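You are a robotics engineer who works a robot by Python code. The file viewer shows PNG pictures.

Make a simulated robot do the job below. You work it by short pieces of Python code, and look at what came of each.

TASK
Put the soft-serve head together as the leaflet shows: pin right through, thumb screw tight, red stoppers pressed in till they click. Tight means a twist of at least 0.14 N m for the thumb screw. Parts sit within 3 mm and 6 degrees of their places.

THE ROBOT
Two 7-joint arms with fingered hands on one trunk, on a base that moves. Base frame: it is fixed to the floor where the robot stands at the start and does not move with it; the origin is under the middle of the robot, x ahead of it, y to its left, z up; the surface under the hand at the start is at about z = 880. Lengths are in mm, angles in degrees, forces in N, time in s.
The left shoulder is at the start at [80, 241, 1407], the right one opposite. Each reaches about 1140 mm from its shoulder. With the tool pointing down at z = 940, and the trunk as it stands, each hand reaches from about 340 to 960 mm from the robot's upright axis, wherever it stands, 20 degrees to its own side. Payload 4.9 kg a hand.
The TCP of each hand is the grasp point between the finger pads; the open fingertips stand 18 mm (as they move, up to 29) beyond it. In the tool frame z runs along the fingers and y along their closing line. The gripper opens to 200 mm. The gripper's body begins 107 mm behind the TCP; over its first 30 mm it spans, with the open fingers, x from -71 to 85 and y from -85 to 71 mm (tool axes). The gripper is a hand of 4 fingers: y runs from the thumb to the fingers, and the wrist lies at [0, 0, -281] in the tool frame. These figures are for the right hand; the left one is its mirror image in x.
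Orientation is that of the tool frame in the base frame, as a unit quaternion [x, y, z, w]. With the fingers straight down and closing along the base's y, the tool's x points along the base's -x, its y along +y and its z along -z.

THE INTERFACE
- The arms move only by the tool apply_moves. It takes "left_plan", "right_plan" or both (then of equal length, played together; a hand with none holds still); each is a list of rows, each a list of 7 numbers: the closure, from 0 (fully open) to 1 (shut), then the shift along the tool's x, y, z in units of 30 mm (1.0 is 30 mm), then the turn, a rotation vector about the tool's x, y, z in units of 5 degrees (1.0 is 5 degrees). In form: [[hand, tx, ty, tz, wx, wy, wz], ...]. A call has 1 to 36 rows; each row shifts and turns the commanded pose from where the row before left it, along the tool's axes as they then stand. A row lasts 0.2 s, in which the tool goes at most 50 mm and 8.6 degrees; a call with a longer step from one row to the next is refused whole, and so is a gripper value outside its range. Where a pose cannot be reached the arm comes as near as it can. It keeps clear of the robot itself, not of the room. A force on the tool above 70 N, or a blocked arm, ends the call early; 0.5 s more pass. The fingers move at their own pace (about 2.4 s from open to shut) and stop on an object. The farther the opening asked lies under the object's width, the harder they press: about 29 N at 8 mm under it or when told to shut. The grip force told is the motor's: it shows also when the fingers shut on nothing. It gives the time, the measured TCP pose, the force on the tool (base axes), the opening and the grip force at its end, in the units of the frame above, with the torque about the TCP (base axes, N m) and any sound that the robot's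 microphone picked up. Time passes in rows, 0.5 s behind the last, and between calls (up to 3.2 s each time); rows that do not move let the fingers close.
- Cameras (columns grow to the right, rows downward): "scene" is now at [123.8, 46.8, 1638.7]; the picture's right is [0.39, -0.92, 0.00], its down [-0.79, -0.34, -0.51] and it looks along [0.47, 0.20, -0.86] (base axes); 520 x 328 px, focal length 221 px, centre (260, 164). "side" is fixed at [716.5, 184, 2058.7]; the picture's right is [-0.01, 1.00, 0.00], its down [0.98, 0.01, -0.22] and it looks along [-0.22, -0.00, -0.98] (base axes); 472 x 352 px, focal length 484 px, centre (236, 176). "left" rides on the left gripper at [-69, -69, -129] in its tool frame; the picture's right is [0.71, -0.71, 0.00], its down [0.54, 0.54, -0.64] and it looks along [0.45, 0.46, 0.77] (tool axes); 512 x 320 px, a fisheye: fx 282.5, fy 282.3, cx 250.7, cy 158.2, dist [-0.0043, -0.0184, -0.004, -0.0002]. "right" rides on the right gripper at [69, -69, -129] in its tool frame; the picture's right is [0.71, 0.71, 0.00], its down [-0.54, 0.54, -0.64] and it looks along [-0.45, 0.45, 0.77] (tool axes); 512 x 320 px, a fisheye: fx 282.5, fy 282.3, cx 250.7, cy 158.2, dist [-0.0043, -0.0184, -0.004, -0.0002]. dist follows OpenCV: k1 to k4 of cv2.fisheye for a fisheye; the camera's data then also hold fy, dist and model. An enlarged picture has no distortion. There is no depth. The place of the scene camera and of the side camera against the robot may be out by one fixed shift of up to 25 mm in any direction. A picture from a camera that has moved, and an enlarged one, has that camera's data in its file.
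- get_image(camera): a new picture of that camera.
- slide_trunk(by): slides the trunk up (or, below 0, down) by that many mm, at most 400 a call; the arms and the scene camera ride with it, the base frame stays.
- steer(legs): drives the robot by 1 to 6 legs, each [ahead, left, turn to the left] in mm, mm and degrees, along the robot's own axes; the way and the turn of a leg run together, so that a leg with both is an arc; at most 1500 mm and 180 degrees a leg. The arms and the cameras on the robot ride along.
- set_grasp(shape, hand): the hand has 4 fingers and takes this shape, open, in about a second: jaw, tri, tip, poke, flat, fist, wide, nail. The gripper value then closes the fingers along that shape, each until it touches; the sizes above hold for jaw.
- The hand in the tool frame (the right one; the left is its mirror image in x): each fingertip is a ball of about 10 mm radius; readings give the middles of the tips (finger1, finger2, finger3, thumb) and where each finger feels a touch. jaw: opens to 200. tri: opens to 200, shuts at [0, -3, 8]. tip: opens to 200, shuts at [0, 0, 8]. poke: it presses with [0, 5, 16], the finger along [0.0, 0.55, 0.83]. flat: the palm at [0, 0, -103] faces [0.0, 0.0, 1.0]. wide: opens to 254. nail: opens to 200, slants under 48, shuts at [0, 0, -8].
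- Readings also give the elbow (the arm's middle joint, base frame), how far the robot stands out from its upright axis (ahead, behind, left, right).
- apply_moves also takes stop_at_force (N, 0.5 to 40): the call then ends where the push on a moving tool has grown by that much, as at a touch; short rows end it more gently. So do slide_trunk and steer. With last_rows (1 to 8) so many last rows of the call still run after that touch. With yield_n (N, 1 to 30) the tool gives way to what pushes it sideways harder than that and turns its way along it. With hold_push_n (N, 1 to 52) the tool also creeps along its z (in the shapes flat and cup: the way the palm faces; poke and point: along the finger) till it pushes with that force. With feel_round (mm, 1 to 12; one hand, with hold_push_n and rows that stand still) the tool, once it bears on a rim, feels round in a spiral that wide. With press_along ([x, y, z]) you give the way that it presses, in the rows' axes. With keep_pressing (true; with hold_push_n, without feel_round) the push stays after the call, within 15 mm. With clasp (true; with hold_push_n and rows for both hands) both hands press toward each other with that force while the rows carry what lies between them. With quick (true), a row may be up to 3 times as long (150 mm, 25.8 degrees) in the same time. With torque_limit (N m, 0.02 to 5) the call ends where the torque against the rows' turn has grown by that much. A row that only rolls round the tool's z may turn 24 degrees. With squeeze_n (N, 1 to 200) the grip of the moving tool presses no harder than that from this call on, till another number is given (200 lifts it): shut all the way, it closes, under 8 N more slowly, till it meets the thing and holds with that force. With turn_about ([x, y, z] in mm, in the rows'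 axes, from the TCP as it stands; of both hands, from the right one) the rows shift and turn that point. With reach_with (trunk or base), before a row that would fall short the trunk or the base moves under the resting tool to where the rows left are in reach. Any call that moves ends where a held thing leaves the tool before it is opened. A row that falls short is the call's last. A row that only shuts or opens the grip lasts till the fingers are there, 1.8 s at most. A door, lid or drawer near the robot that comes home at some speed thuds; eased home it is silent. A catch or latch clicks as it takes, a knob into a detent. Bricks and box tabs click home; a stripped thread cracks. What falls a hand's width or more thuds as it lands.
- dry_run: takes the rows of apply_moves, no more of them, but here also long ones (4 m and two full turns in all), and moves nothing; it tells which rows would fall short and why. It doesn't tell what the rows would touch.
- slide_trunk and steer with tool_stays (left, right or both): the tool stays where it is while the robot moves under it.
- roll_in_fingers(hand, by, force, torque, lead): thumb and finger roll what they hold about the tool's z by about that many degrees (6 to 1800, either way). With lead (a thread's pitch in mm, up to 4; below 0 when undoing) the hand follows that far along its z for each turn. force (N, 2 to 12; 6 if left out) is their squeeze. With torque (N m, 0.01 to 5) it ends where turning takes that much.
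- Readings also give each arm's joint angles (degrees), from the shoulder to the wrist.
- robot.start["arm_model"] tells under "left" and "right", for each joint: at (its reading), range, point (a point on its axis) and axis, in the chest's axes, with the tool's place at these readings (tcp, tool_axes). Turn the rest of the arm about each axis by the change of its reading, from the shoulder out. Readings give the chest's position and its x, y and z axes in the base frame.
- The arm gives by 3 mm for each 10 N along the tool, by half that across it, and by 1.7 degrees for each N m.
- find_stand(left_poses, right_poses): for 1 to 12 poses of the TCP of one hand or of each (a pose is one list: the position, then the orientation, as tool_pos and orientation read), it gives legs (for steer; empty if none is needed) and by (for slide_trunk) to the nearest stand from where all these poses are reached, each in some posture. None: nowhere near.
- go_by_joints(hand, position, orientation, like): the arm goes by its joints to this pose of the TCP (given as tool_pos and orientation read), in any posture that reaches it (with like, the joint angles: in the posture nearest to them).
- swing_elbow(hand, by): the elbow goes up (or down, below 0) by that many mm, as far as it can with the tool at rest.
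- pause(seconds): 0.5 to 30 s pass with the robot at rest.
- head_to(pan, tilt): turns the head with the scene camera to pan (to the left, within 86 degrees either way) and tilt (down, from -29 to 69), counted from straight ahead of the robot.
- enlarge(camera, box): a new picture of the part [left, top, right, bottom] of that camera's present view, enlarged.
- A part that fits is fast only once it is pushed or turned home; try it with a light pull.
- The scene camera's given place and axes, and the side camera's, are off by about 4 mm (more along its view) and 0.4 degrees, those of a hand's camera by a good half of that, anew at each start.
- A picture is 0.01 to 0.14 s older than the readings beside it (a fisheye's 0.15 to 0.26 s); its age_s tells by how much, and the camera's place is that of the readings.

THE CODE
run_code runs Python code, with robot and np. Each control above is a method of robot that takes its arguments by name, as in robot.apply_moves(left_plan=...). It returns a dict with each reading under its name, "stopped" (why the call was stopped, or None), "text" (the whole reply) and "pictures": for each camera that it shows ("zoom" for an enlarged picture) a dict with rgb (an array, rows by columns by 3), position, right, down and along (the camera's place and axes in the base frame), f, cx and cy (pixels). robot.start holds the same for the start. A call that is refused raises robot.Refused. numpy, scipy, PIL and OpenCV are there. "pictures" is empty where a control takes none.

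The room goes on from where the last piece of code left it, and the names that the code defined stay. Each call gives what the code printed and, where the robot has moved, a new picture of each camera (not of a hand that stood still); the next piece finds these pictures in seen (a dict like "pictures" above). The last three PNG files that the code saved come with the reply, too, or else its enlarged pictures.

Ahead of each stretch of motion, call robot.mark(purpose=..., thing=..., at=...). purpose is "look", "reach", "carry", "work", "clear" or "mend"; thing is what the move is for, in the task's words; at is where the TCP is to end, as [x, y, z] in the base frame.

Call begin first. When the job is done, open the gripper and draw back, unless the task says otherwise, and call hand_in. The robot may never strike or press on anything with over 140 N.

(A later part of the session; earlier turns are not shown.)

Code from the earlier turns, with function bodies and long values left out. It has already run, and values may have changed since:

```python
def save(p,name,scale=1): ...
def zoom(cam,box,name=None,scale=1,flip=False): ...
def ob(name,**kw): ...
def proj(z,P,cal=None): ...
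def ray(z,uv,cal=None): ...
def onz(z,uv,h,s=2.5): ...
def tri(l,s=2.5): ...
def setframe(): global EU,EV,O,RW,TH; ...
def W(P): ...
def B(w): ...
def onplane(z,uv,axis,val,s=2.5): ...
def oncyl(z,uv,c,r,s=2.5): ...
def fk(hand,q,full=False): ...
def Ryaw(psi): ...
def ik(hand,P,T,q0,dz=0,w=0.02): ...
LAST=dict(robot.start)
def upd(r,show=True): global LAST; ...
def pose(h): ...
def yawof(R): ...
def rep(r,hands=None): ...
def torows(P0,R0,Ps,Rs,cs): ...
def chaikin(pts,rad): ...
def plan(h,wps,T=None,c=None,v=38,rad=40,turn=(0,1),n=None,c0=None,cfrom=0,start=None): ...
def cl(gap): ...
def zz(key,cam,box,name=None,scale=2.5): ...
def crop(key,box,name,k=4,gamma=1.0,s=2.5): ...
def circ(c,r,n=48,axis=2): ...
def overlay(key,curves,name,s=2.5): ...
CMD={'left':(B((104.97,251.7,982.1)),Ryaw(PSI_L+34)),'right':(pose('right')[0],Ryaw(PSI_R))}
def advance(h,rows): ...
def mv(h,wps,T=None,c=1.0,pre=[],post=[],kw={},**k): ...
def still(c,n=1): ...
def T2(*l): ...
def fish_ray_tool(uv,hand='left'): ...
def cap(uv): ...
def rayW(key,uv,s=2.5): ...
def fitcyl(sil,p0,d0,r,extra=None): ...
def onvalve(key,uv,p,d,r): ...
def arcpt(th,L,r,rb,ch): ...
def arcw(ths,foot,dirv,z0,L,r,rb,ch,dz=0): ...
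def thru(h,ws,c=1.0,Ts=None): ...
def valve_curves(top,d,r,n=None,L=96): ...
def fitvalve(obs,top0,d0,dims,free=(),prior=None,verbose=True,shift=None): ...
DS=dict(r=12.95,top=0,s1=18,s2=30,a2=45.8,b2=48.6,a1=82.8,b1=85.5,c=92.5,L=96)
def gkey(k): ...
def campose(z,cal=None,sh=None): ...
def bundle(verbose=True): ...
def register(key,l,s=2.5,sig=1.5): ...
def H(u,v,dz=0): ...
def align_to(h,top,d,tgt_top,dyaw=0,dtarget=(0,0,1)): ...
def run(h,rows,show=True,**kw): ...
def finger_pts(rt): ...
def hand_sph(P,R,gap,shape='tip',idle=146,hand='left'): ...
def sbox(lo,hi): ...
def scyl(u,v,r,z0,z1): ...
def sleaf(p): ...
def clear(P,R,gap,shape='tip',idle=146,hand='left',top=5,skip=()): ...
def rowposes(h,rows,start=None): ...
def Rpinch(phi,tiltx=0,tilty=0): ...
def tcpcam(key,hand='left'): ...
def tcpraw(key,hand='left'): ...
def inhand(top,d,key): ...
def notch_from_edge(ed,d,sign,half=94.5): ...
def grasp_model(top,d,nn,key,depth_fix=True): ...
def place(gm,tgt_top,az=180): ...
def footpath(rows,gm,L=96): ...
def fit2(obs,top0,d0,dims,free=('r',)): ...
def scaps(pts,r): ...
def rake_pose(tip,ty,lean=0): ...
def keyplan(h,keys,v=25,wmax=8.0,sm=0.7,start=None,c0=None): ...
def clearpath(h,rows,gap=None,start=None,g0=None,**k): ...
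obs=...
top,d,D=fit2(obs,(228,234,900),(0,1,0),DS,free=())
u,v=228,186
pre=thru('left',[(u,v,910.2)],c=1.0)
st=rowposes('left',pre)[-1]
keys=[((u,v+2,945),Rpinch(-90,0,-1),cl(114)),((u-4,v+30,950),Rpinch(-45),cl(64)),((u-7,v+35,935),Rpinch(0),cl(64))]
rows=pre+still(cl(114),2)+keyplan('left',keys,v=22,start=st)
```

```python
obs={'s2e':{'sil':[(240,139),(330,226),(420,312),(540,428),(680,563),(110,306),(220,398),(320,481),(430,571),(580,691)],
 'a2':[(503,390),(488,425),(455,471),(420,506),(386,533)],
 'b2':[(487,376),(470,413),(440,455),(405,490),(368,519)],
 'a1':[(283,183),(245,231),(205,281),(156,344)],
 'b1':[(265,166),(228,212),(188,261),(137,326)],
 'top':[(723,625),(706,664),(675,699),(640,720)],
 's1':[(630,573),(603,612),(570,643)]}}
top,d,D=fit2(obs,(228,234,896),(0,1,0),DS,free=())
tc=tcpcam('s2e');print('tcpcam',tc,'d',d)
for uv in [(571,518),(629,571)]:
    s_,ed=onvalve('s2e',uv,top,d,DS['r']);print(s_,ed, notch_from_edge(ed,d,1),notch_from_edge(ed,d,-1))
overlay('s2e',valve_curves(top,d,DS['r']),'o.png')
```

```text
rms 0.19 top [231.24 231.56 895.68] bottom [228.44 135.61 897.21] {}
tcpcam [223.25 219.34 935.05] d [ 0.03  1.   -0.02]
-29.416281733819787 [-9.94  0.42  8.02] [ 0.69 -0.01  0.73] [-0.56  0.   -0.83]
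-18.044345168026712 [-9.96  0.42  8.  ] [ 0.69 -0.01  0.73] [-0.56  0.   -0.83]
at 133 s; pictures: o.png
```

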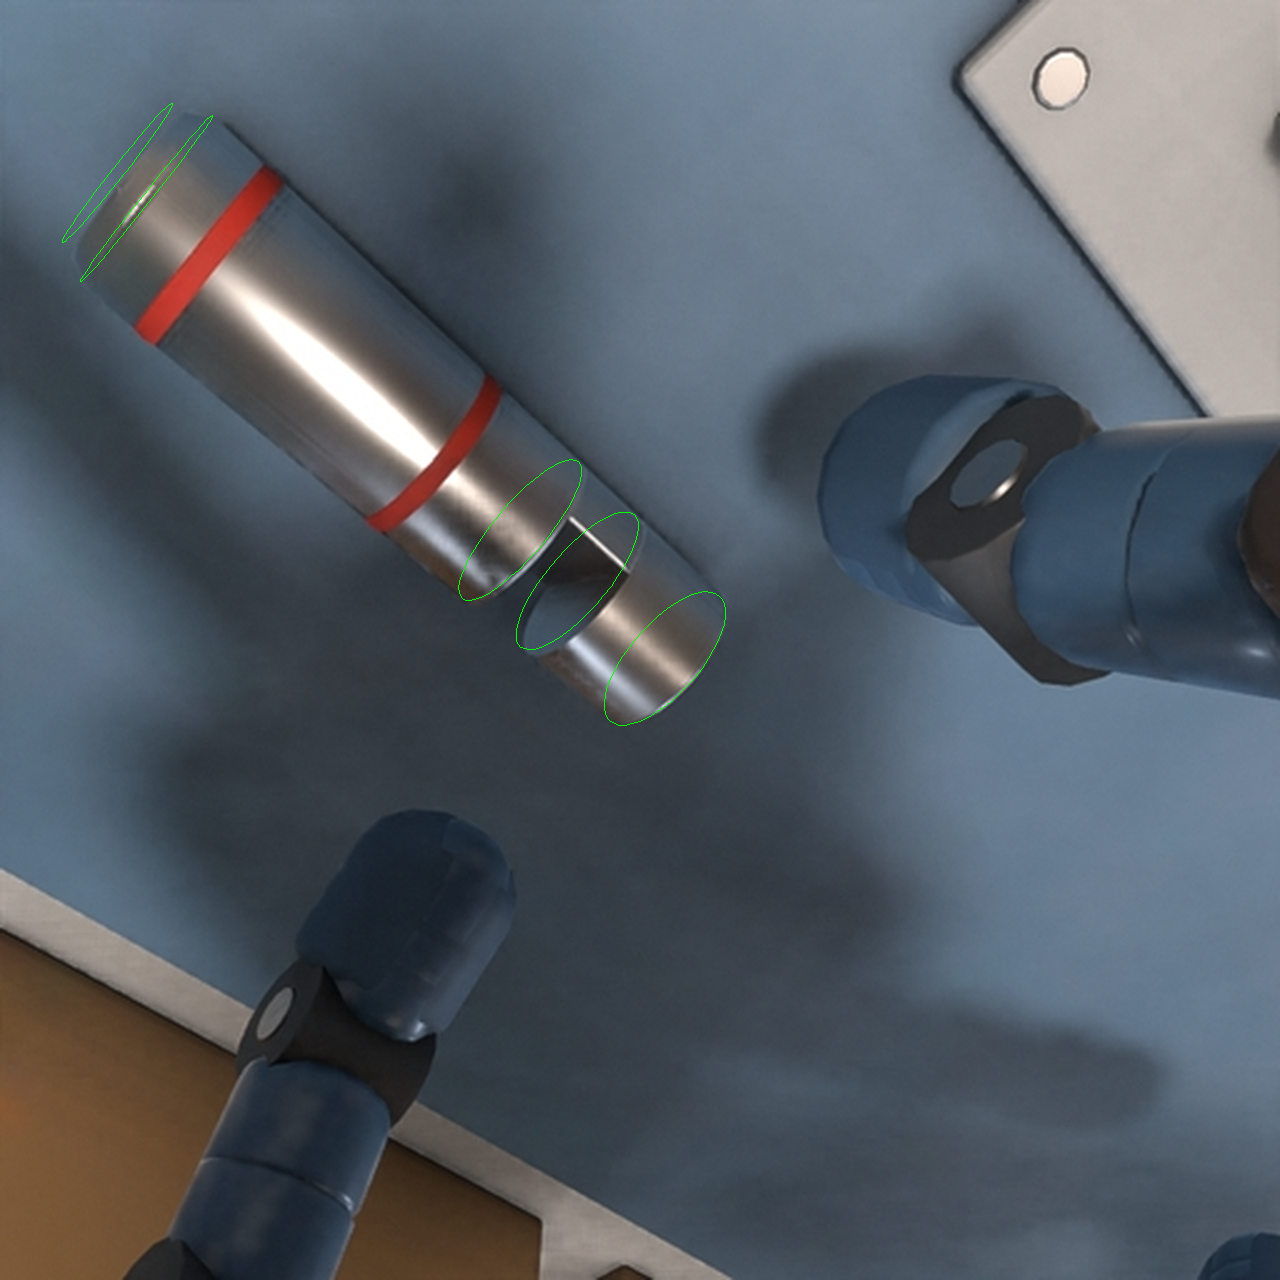

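```python
tgt=(229.0,222.3,904.2)
robot.mark(purpose='reach',thing='silver valve',at=[float(x) for x in B(tgt)])
rows=plan('left',[(228.5,222.2,920),tgt],Rpinch(-1.7),cl(50),v=12,rad=8,start=CMD['left'])
print(len(rows),clearpath('left',rows))
r=run('left',rows+still(cl(50),1)+still(1.0,3),squeeze_n=4)
zz('s2f','left',[100,10,370,230],'s2f.png')
```

```text
4 [(2.2, 'table', 0, 3), (14.4, 'leaf', 3, 0), (35.1, 'plate', 1, 3), (47.5, 'skR', 1, 3), (81.3, 'lime', 0, 3), (92.4, 'skM', 1, 3)]
t 137.3 stopped: None
left W [230.31 221.82 904.3 ] yaw -67.16 zax [-0.07 -0.32] F [-0.82  0.37  3.1 ] T [-0.01  0.04 -0.01] gap 18.5 grip 4.6
left_mean force: [-0.12, -0.01, 0.52]
left_touch: [-, [-0.5, 12.7, 9.9], -, [-0.1, -12.4, 8.9]]
right_mean force: [-0.02, 0.14, 0.1]
left joints allow a turn about the tool's z of: [220.0, -150.0]
cmd [229.  222.3 904.2]
at 137 s; pictures: scene, left, side, s2f.png
```

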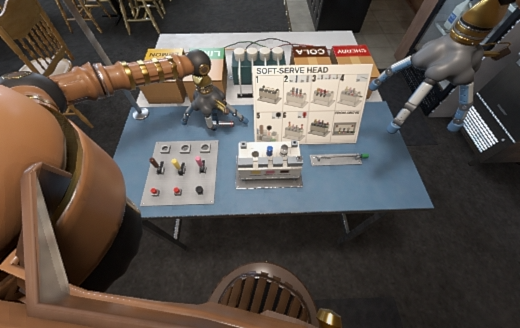

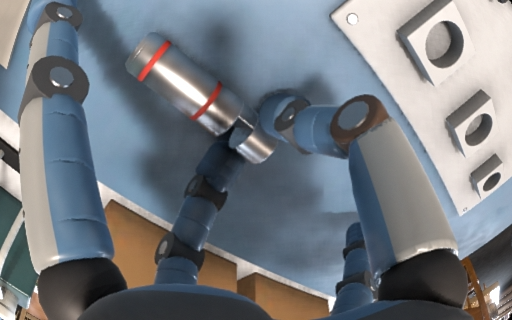

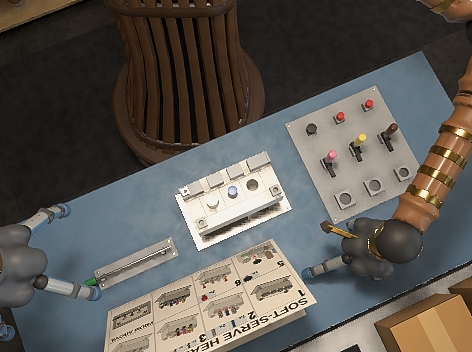

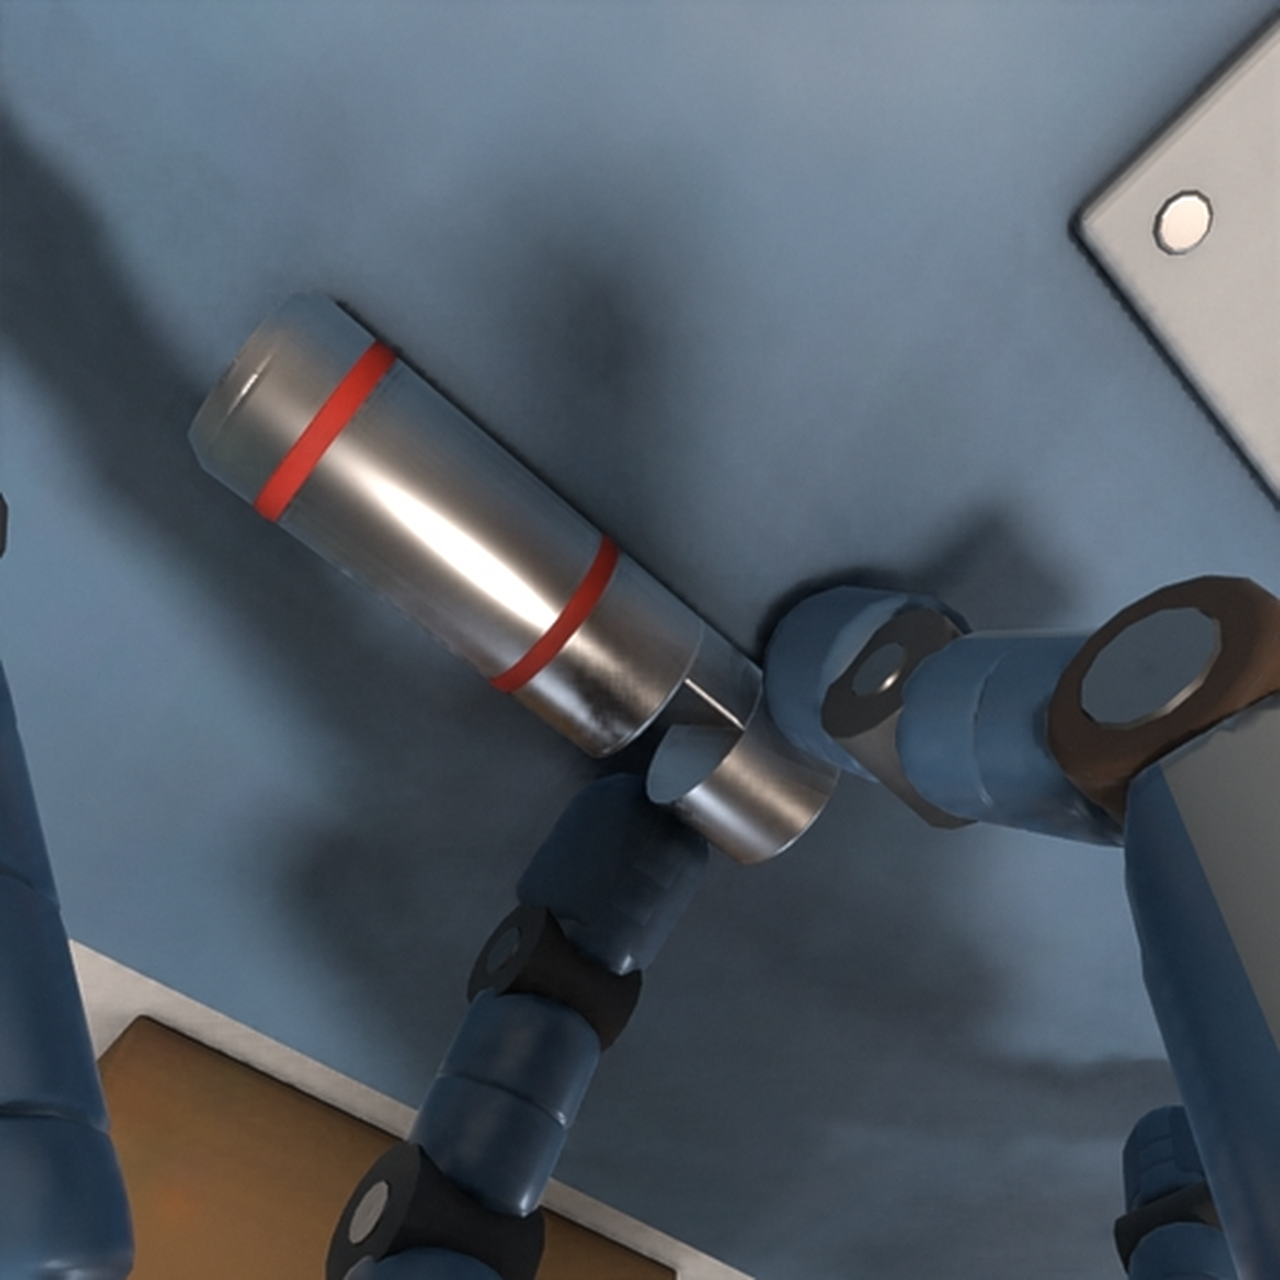

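```python
obs={'s2f':{'sil':[(350,316),(450,404),(550,492),(660,589),(740,656),(230,487),(330,561),(430,637),(540,716),(700,836)],
 'a2':[(619,556),(606,587),(575,631),(540,668),(510,692)],
 'b2':[(606,537),(590,574),(560,617),(525,654),(491,680)],
 'a1':[(397,358),(355,410),(315,465),(274,521)],
 'b1':[(377,342),(336,393),(295,448),(255,505)],
 'top':[(835,785),(817,817),(790,845),(765,859)],
 's1':[(745,728),(720,765),(688,793)]}}
top,d,D=fit2(obs,(230,232,896),(0,1,0),DS,free=())
inhand(top,d,'s2f')
s_,ed=onvalve('s2f',(715,703),top,d,DS['r']);print(s_,ed, notch_from_edge(ed,d,1))
```

```text
rms 0.19 top [231.41 232.45 895.75] bottom [229.08 136.49 897.27] {}
elev -0.9 bottom [229.08 136.49 897.27] depth 12.2 off(tool) [ 0.01 -0.58 -1.26] d(tool) [57.3  -0.26  0.59]
-23.843987675487014 [-9.43  0.37  8.62] [ 0.73 -0.01  0.68]
at 137 s; pictures: none, as the robot has not moved
```

```python
tgt=(229.0,220,976)
robot.mark(purpose='carry',thing='silver valve',at=[float(x) for x in B(tgt)])
rows=plan('left',[tgt],None,1.0,v=11,start=CMD['left'])
print(len(rows),clearpath('left',rows,gap=19,idle=130))
r=run('left',rows+still(1.0,1),squeeze_n=4)
r=run('left',still(1.0,2),squeeze_n=12)
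zz('s2g','left',[170,40,350,220],'s2g.png')
```

```text
9 [(5.4, 'table', 0, 0), (29.1, 'leaf', 3, 8), (48.3, 'plate', 1, 0), (57.1, 'skR', 1, 0), (92.6, 'lime', 0, 0), (97.6, 'head', 5, 0)]
t 139.1 stopped: stopped in row 8 (left hand): the held thing left the tool; the commanded pose is now the measured one
left W [228.47 219.7  951.9 ] yaw -67.00 zax [-0.11 -0.47] F [ 0.12  0.27 -0.3 ] T [-0.    0.01 -0.04] gap 7.1 grip 0.1
left joints allow a turn about the tool's z of: [220.0, -140.0]
stopped in row 8 (left hand): the held thing left the tool; the commanded pose is now the measured one
cmd [228.47 219.7  951.9 ]
t 140.1 stopped: None
left W [228.29 219.56 952.1 ] yaw -67.00 zax [-0.11 -0.47] F [-0.19  0.31 -0.1 ] T [ 0.   -0.02 -0.01] gap 0.0 grip 12.4
left_mean force: [-0.03, 0.11, 0.14]
right_mean force: [-0.17, 0.02, -0.15]
left joints allow a turn about the tool's z of: [220.0, -140.0]
cmd [228.47 219.7  951.9 ]
at 140 s; pictures: scene, left, side, s2g.png
```

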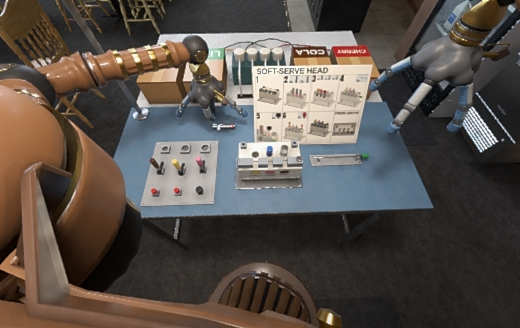

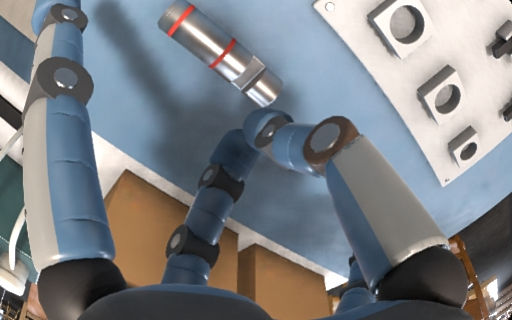

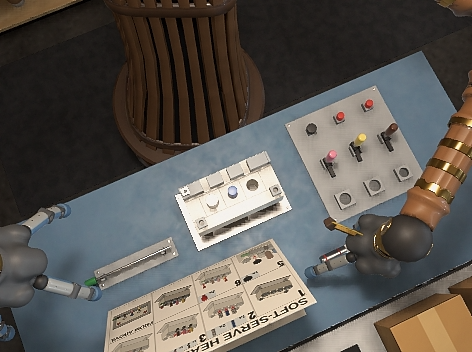

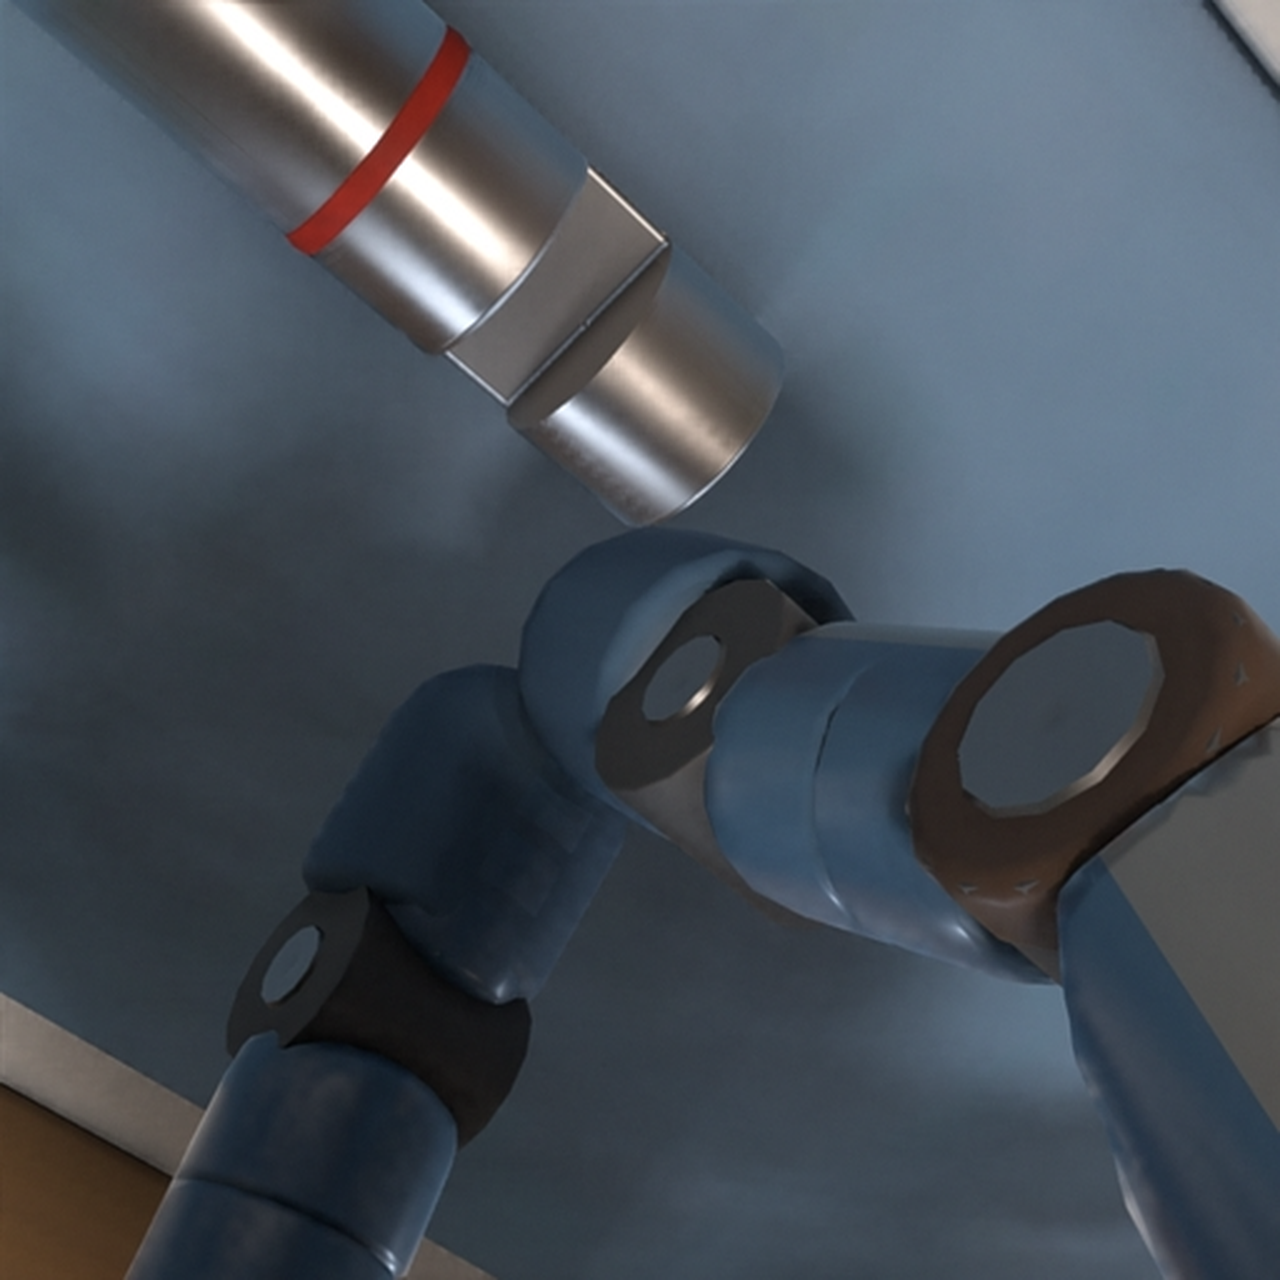

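```python
zz('s2h','left',[140,0,320,140],'s2h.png')
```

```text
at 140 s; pictures: s2h.png
```

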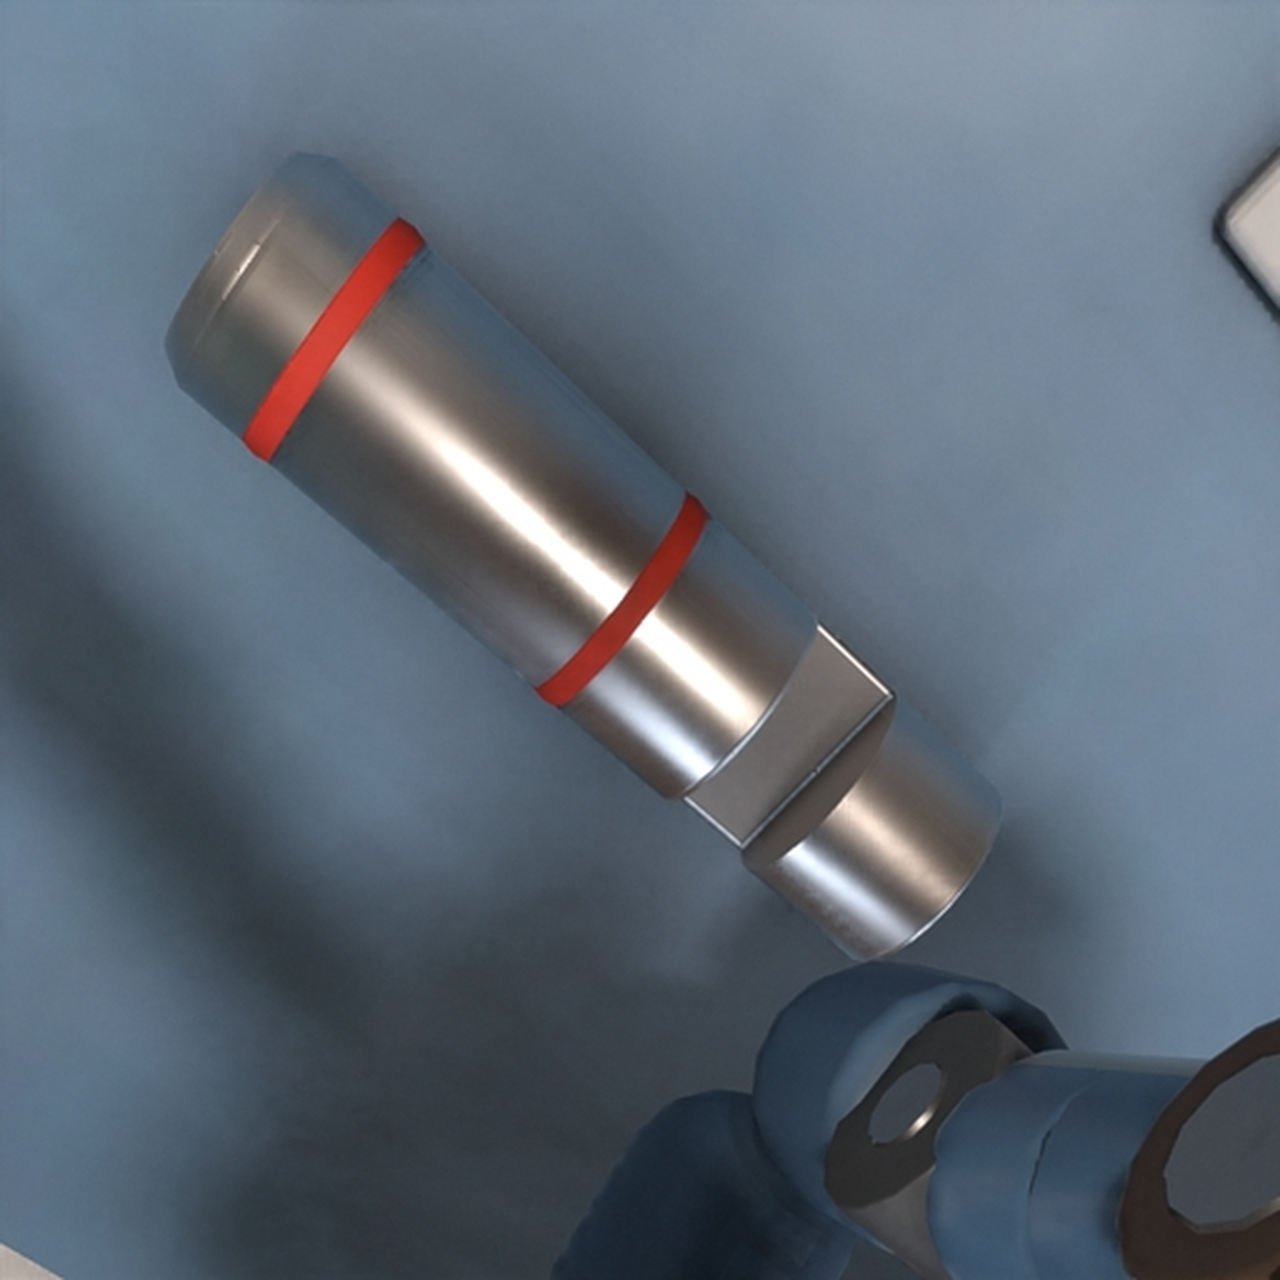

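```python
obs={'s2h':{'sil':[(360,180),(460,276),(560,372),(660,467),(770,577),(950,755),(210,410),(320,504),(420,588),(510,664),(620,752),(800,911)],
 'a2':[(708,516),(690,556),(650,613),(605,667),(562,706)],
 'b2':[(689,492),(668,537),(628,593),(582,647),(537,690)],
 'a1':[(426,242),(375,305),(325,375),(271,461)],
 'b1':[(401,217),(350,278),(298,350),(244,440)],
 'top':[(999,826),(982,866),(950,910),(905,948)],
 's1':[(893,712),(872,760),(835,808),(790,851)],
 's2':[(817,630),(790,682),(745,742),(700,785)]}}
top,d,D=fit2(obs,(228,232,896),(0,1,0),DS,free=())
tc=tcpcam('s2h');print('tcpcam',tc,'d',d,np.degrees(np.arctan2(-d[0],d[1])))
for uv,sg in [((855,660),1),((712,820),-1)]:
    s_,ed=onvalve('s2h',uv,top,d,DS['r']);print(s_,ed, notch_from_edge(ed,d,sg))
print(LAST['left_fingertips'] if 'left_fingertips' in LAST else [k for k in LAST])
```

```text
rms 0.2 top [215.81 226.5  897.5 ] bottom [215.88 130.5  897.87] {}
tcpcam [228.84 218.19 953.68] d [-0.  1. -0.] 0.041435369087796714
-23.97085771172209 [-12.78  -0.01  -0.23] [0.06 0.   1.  ]
-25.723936052928607 [8.31 0.04 9.71] [-0.81  0.    0.59]
[[-129.9, -0.1, -0.3], [0.1, 6.7, 8.0], [132.4, -0.2, -3.1], [-0.1, -7.1, 7.8]]
at 140 s; pictures: none, as the robot has not moved
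```

```python
tgt=(216.0,217.0,901.0)
robot.mark(purpose='mend',thing='silver valve (pinch its head again, lower)',at=[float(x) for x in B(tgt)])
rows=plan('left',[(216,217,935),(216,217,906)],Rpinch(0),cl(48),v=12,rad=10,start=CMD['left'])
print(len(rows),clearpath('left',rows))
r=run('left',rows,squeeze_n=4,show=False)
rows=thru('left',[(216,217,906-1.2*i) for i in range(1,7)],c=cl(48))
r=run('left',rows,stop_at_force=2.5)
print(r['left_fingertips'])
```

```text
6 [(4.0, 'table', 0, 5), (10.0, 'leaf', 3, 3), (25.1, 'plate', 1, 5), (40.5, 'skR', 1, 5), (83.0, 'skM', 2, 5), (85.3, 'head', 5, 5)]
t 143.8 stopped: stopped in row 6 (left hand): the force on the tool changed by as much as was asked; the commanded pose now lies on the row's line, as far along as the tool got
left W [214.96 217.06 900.  ] yaw -65.50 zax [ 0.16 -0.03] F [1.51 0.19 1.4 ] T [-0.    0.04 -0.01] gap 49.3 grip 0.0
left_touch: [-, -, -, [-1.0, -34.4, 18.6]]
left joints allow a turn about the tool's z of: [230.0, -140.0]
stopped in row 6 (left hand): the force on the tool changed by as much as was asked; the commanded pose now lies on the row's line, as far along as the tool got
cmd [216. 217. 900.]
[[-145.6, -0.1, -13.9], [0.1, 34.0, 8.2], [146.4, -0.2, -13.2], [-0.5, -34.4, 7.5]]
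at 144 s; pictures: scene, left, side
```

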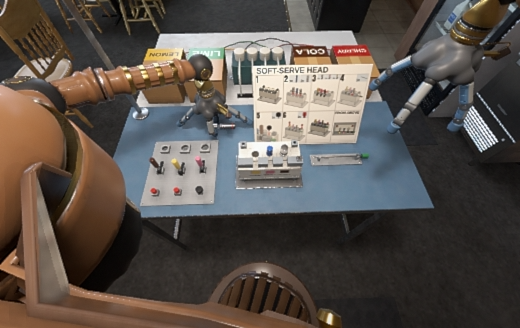

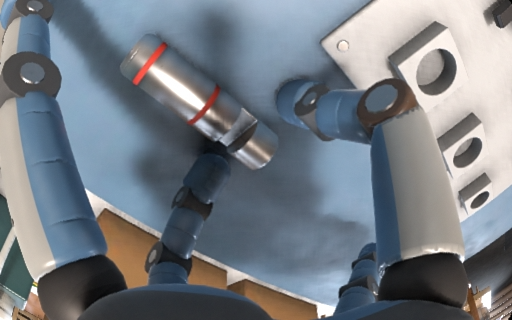

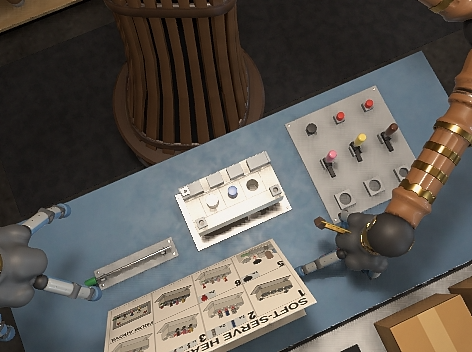

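```python
rows=thru('left',[(216,217,900.9)],c=cl(48))+still(1.0,3)
r=run('left',rows,squeeze_n=4)
print(r['left_fingertips'])
zz('s2i','left',[100,10,370,230],'s2i.png')
```

```text
t 146.3 stopped: None
left W [216.12 218.18 899.4 ] yaw -65.50 zax [ 0.32 -0.07] F [-1.03  0.14  0.1 ] T [-0.01  0.    0.01] gap 22.2 grip 4.1
left_mean force: [-0.06, -0.02, -0.09]
left_touch: [-, [0.0, 12.4, 6.8], -, [0.7, -13.1, 7.2]]
right_mean force: [0.07, -0.17, 0.24]
left joints allow a turn about the tool's z of: [230.0, -140.0]
cmd [216.  217.  900.9]
[[-129.8, 0.1, -1.3], [-0.1, 19.8, 8.1], [128.9, 0.3, 1.2], [0.3, -20.2, 8.5]]
at 146 s; pictures: scene, left, side, s2i.png
```

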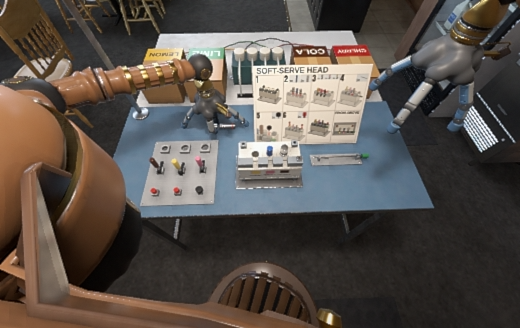

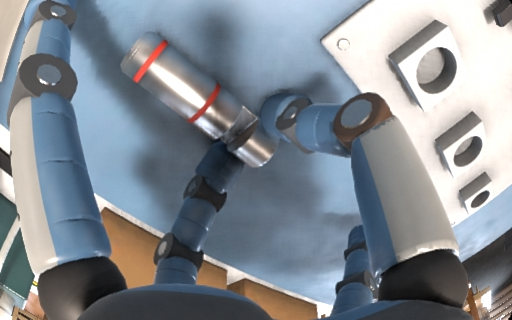

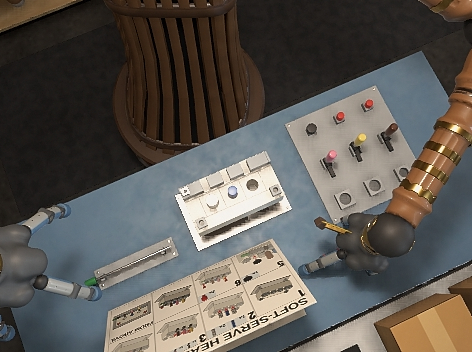

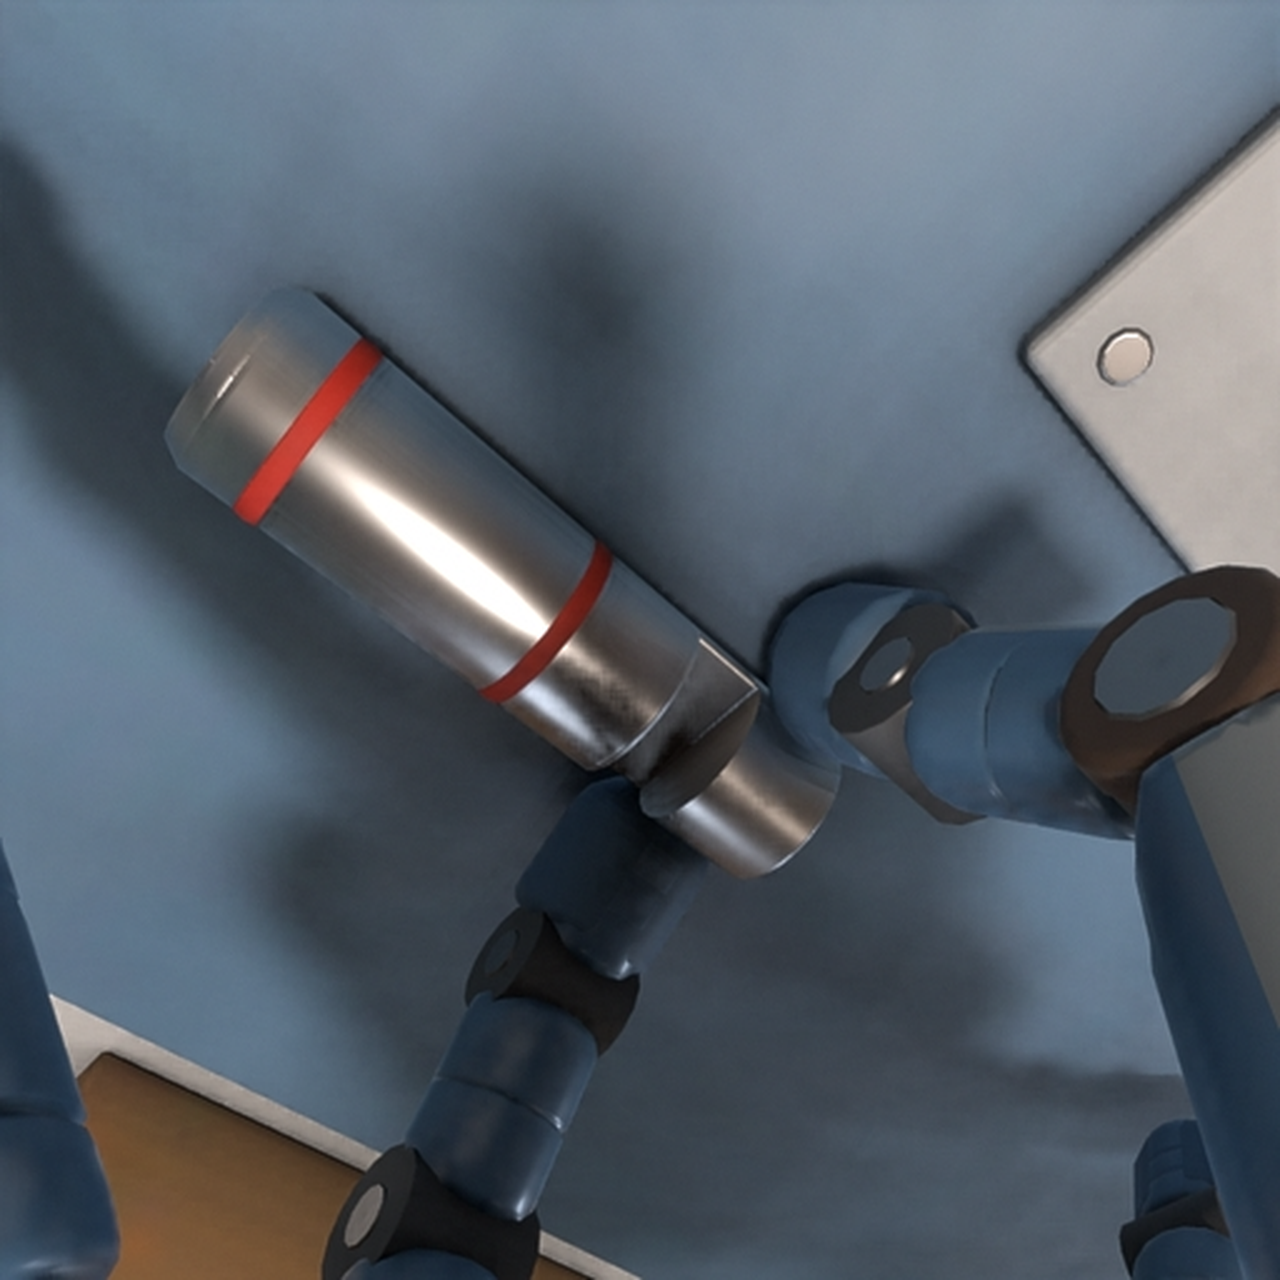

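```python
obs={'s2i':{'sil':[(335,313),(430,398),(530,488),(640,586),(730,662),(205,486),(310,564),(410,638),(540,731),(700,852)],
 'a2':[(612,560),(598,593),(567,637),(530,676),(500,703)],
 'b2':[(596,540),(581,579),(550,624),(513,663),(481,691)],
 'a1':[(383,357),(340,410),(298,466),(257,525)],
 'b1':[(363,338),(320,391),(277,447),(236,510)],
 'top':[(837,793),(820,826),(792,857),(762,875)],
 's1':[(755,715),(731,762),(700,795),(672,813)],
 's2':[(699,643),(680,690),(650,729),(615,760)]}}
top,d,D=fit2(obs,(216,228,896),(0,1,0),DS,free=())
inhand(top,d,'s2i')
for i in range(3):
    r=robot.get_image(camera='left'); print([k for k in r if 'touch' in k], r.get('left_touch'))
```

```text
rms 0.23 top [215.46 228.49 896.92] bottom [215.95 132.49 896.06] {}
elev 0.5 bottom [215.95 132.49 896.06] depth 11.3 off(tool) [0.04 0.43 3.87] d(tool) [57.3  -0.3  -0.59]
[] None
[] None
[] None
at 146 s; pictures: none, as the robot has not moved
```

```python
rows=still(cl(30),1)+thru('left',[(216,217,902.4)],c=cl(30))+still(cl(30),1)+still(1.0,2)
r=run('left',rows,squeeze_n=4)
print(r['left_fingertips'])
zz('s2j','left',[100,10,370,230],'s2j.png')
```

```text
t 149.0 stopped: None
left W [214.69 218.17 901.8 ] yaw -65.50 zax [ 0.32 -0.07] F [0.04 0.09 1.1 ] T [ 0.02  0.04 -0.01] gap 18.2 grip 4.0
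left_mean force: [-0.01, 0.1, 0.51]
left_touch: [-, [-0.1, 12.8, 8.5], -, [-0.2, -12.3, 7.5]]
right_mean force: [-0.08, 0.03, -0.07]
left joints allow a turn about the tool's z of: [230.0, -140.0]
cmd [216.  217.  902.4]
[[-132.4, 0.4, -3.7], [-0.2, 20.9, 9.0], [135.4, 0.5, -3.5], [-1.1, -20.2, 9.4]]
at 149 s; pictures: scene, left, side, s2j.png
```

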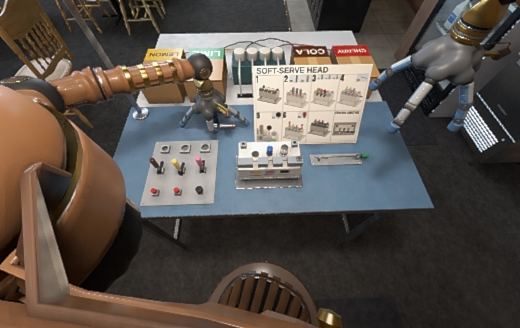

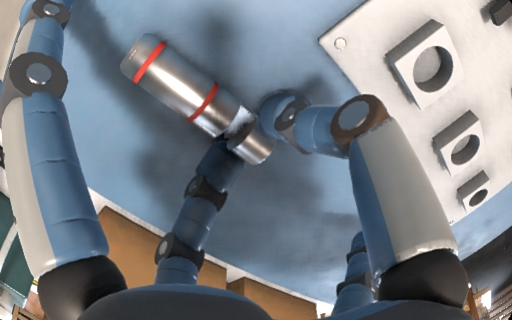

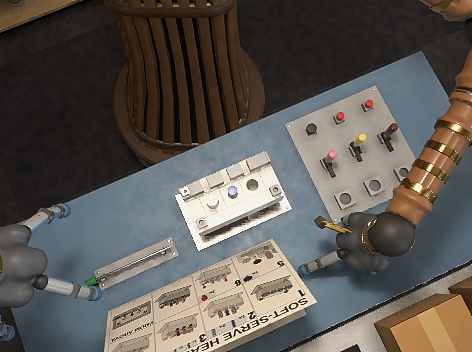

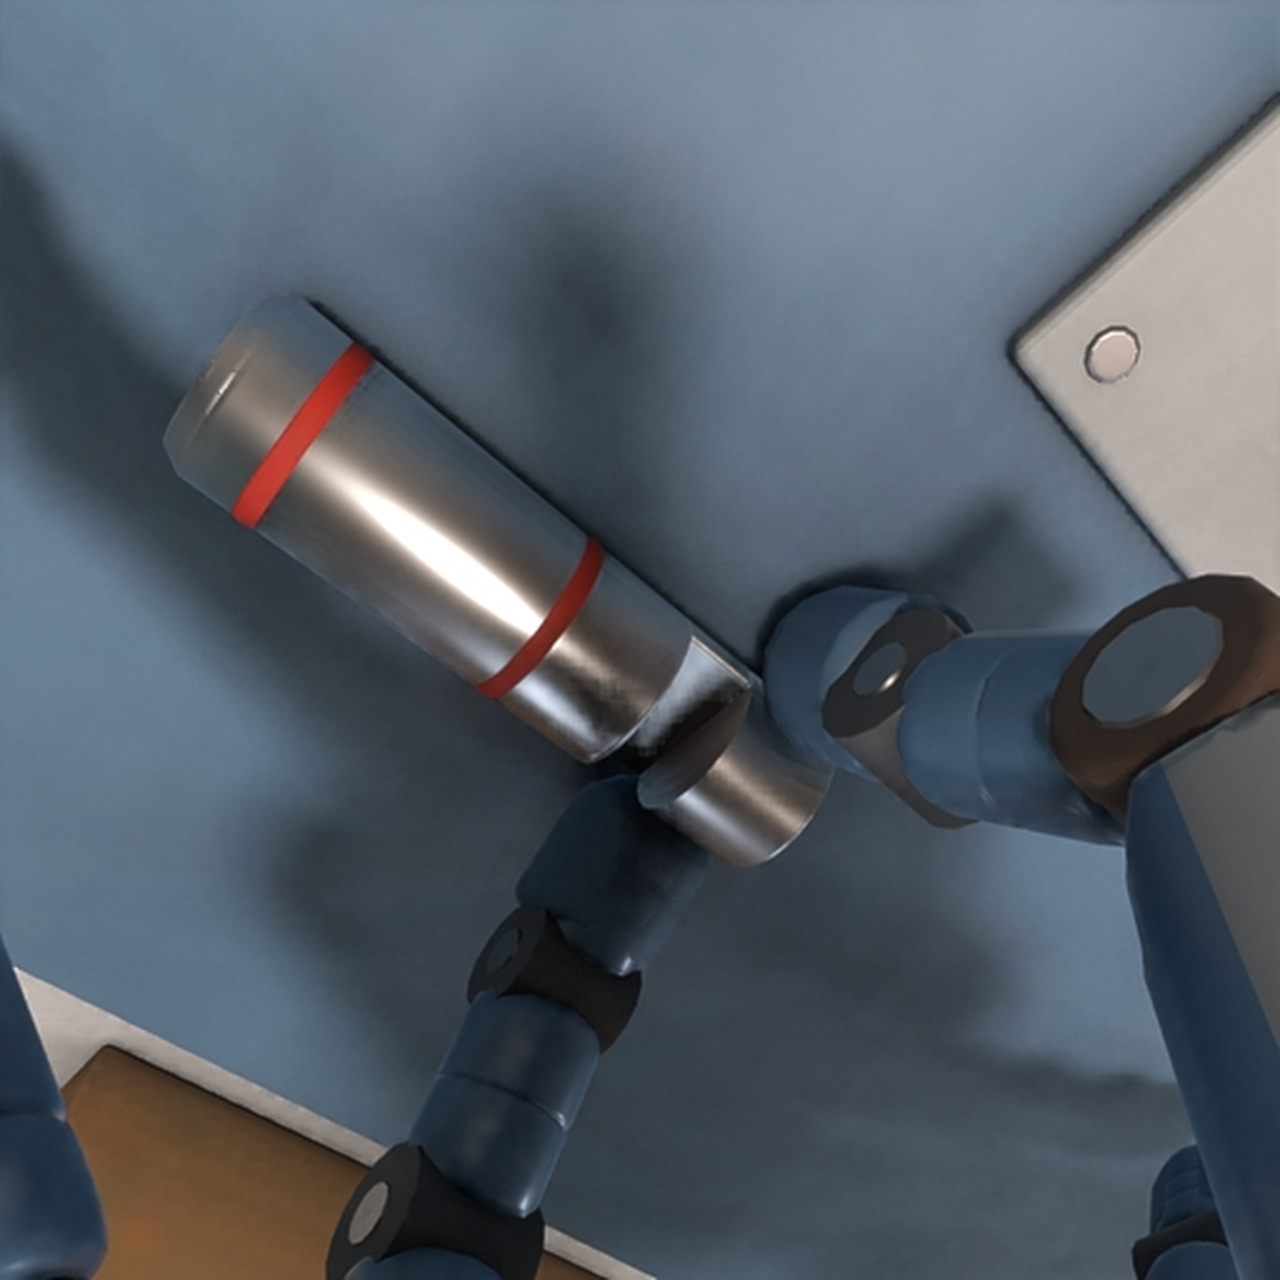

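```python
obs={'s2j':{'sil':[(330,319),(430,407),(530,491),(640,587),(730,659),(205,490),(310,567),(410,639),(540,729),(700,844)],
 'a2':[(605,557),(591,590),(560,634),(523,672),(497,699)],
 'b2':[(590,537),(575,576),(544,621),(507,660),(477,688)],
 'a1':[(374,361),(333,413),(292,469),(254,528)],
 'b1':[(355,343),(314,394),(272,450),(233,514)],
 'top':[(830,783),(813,816),(785,847),(757,865)],
 's1':[(749,702),(726,748),(695,783),(668,802)],
 's2':[(692,638),(673,684),(643,723),(608,754)]}}
top,d,D=fit2(obs,(216,228,896),(0,1,0),DS,free=())
inhand(top,d,'s2j')
```

```text
rms 0.26 top [214.92 227.86 897.61] bottom [216.9  131.88 898.  ] {}
elev -0.2 bottom [216.9  131.88 898.  ] depth 10.8 off(tool) [-0.01 -0.33  0.89] d(tool) [57.29 -1.19  0.16]
at 149 s; pictures: none, as the robot has not moved
```

```python
tgt=(216.0,210,972)
robot.mark(purpose='carry',thing='silver valve',at=[float(x) for x in B(tgt)])
rows=plan('left',[(216,216,935),tgt],None,1.0,v=8,start=CMD['left'],rad=20)
print(len(rows),clearpath('left',rows,gap=19,idle=130))
r=run('left',rows+still(1.0,1),squeeze_n=4)
if not r['stopped']:
    r=run('left',still(1.0,2),squeeze_n=12)
zz('s2k','left',[170,40,350,220],'s2k.png')
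```

```text
12 [(2.4, 'table', 0, 0), (19.0, 'leaf', 3, 11), (35.7, 'plate', 1, 0), (46.5, 'skR', 1, 0), (80.6, 'skM', 2, 0), (84.6, 'head', 5, 0)]
t 151.9 stopped: None
left W [215.67 209.71 972.4 ] yaw -65.50 zax [0.35 0.09] F [-0.1   0.26 -0.8 ] T [ 0.03 -0.01 -0.02] gap 18.2 grip 4.0
left_touch: [-, [-0.1, 12.6, 9.0], -, [0.3, -12.8, 8.4]]
left joints allow a turn about the tool's z of: [230.0, -130.0]
cmd [216. 210. 972.]
t 152.7 stopped: None
left W [215.62 209.84 972.5 ] yaw -65.50 zax [0.35 0.09] F [-0.47  0.65 -1.1 ] T [-0.02 -0.05 -0.02] gap 16.8 grip 12.0
left_mean force: [0.04, -0.07, -0.95]
left_touch: [-, [-0.4, 12.7, 9.0], -, [0.4, -12.9, 9.2]]
right_mean force: [0.23, 0.07, -0.44]
left joints allow a turn about the tool's z of: [230.0, -130.0]
cmd [216. 210. 972.]
at 153 s; pictures: scene, left, side, s2k.png
```

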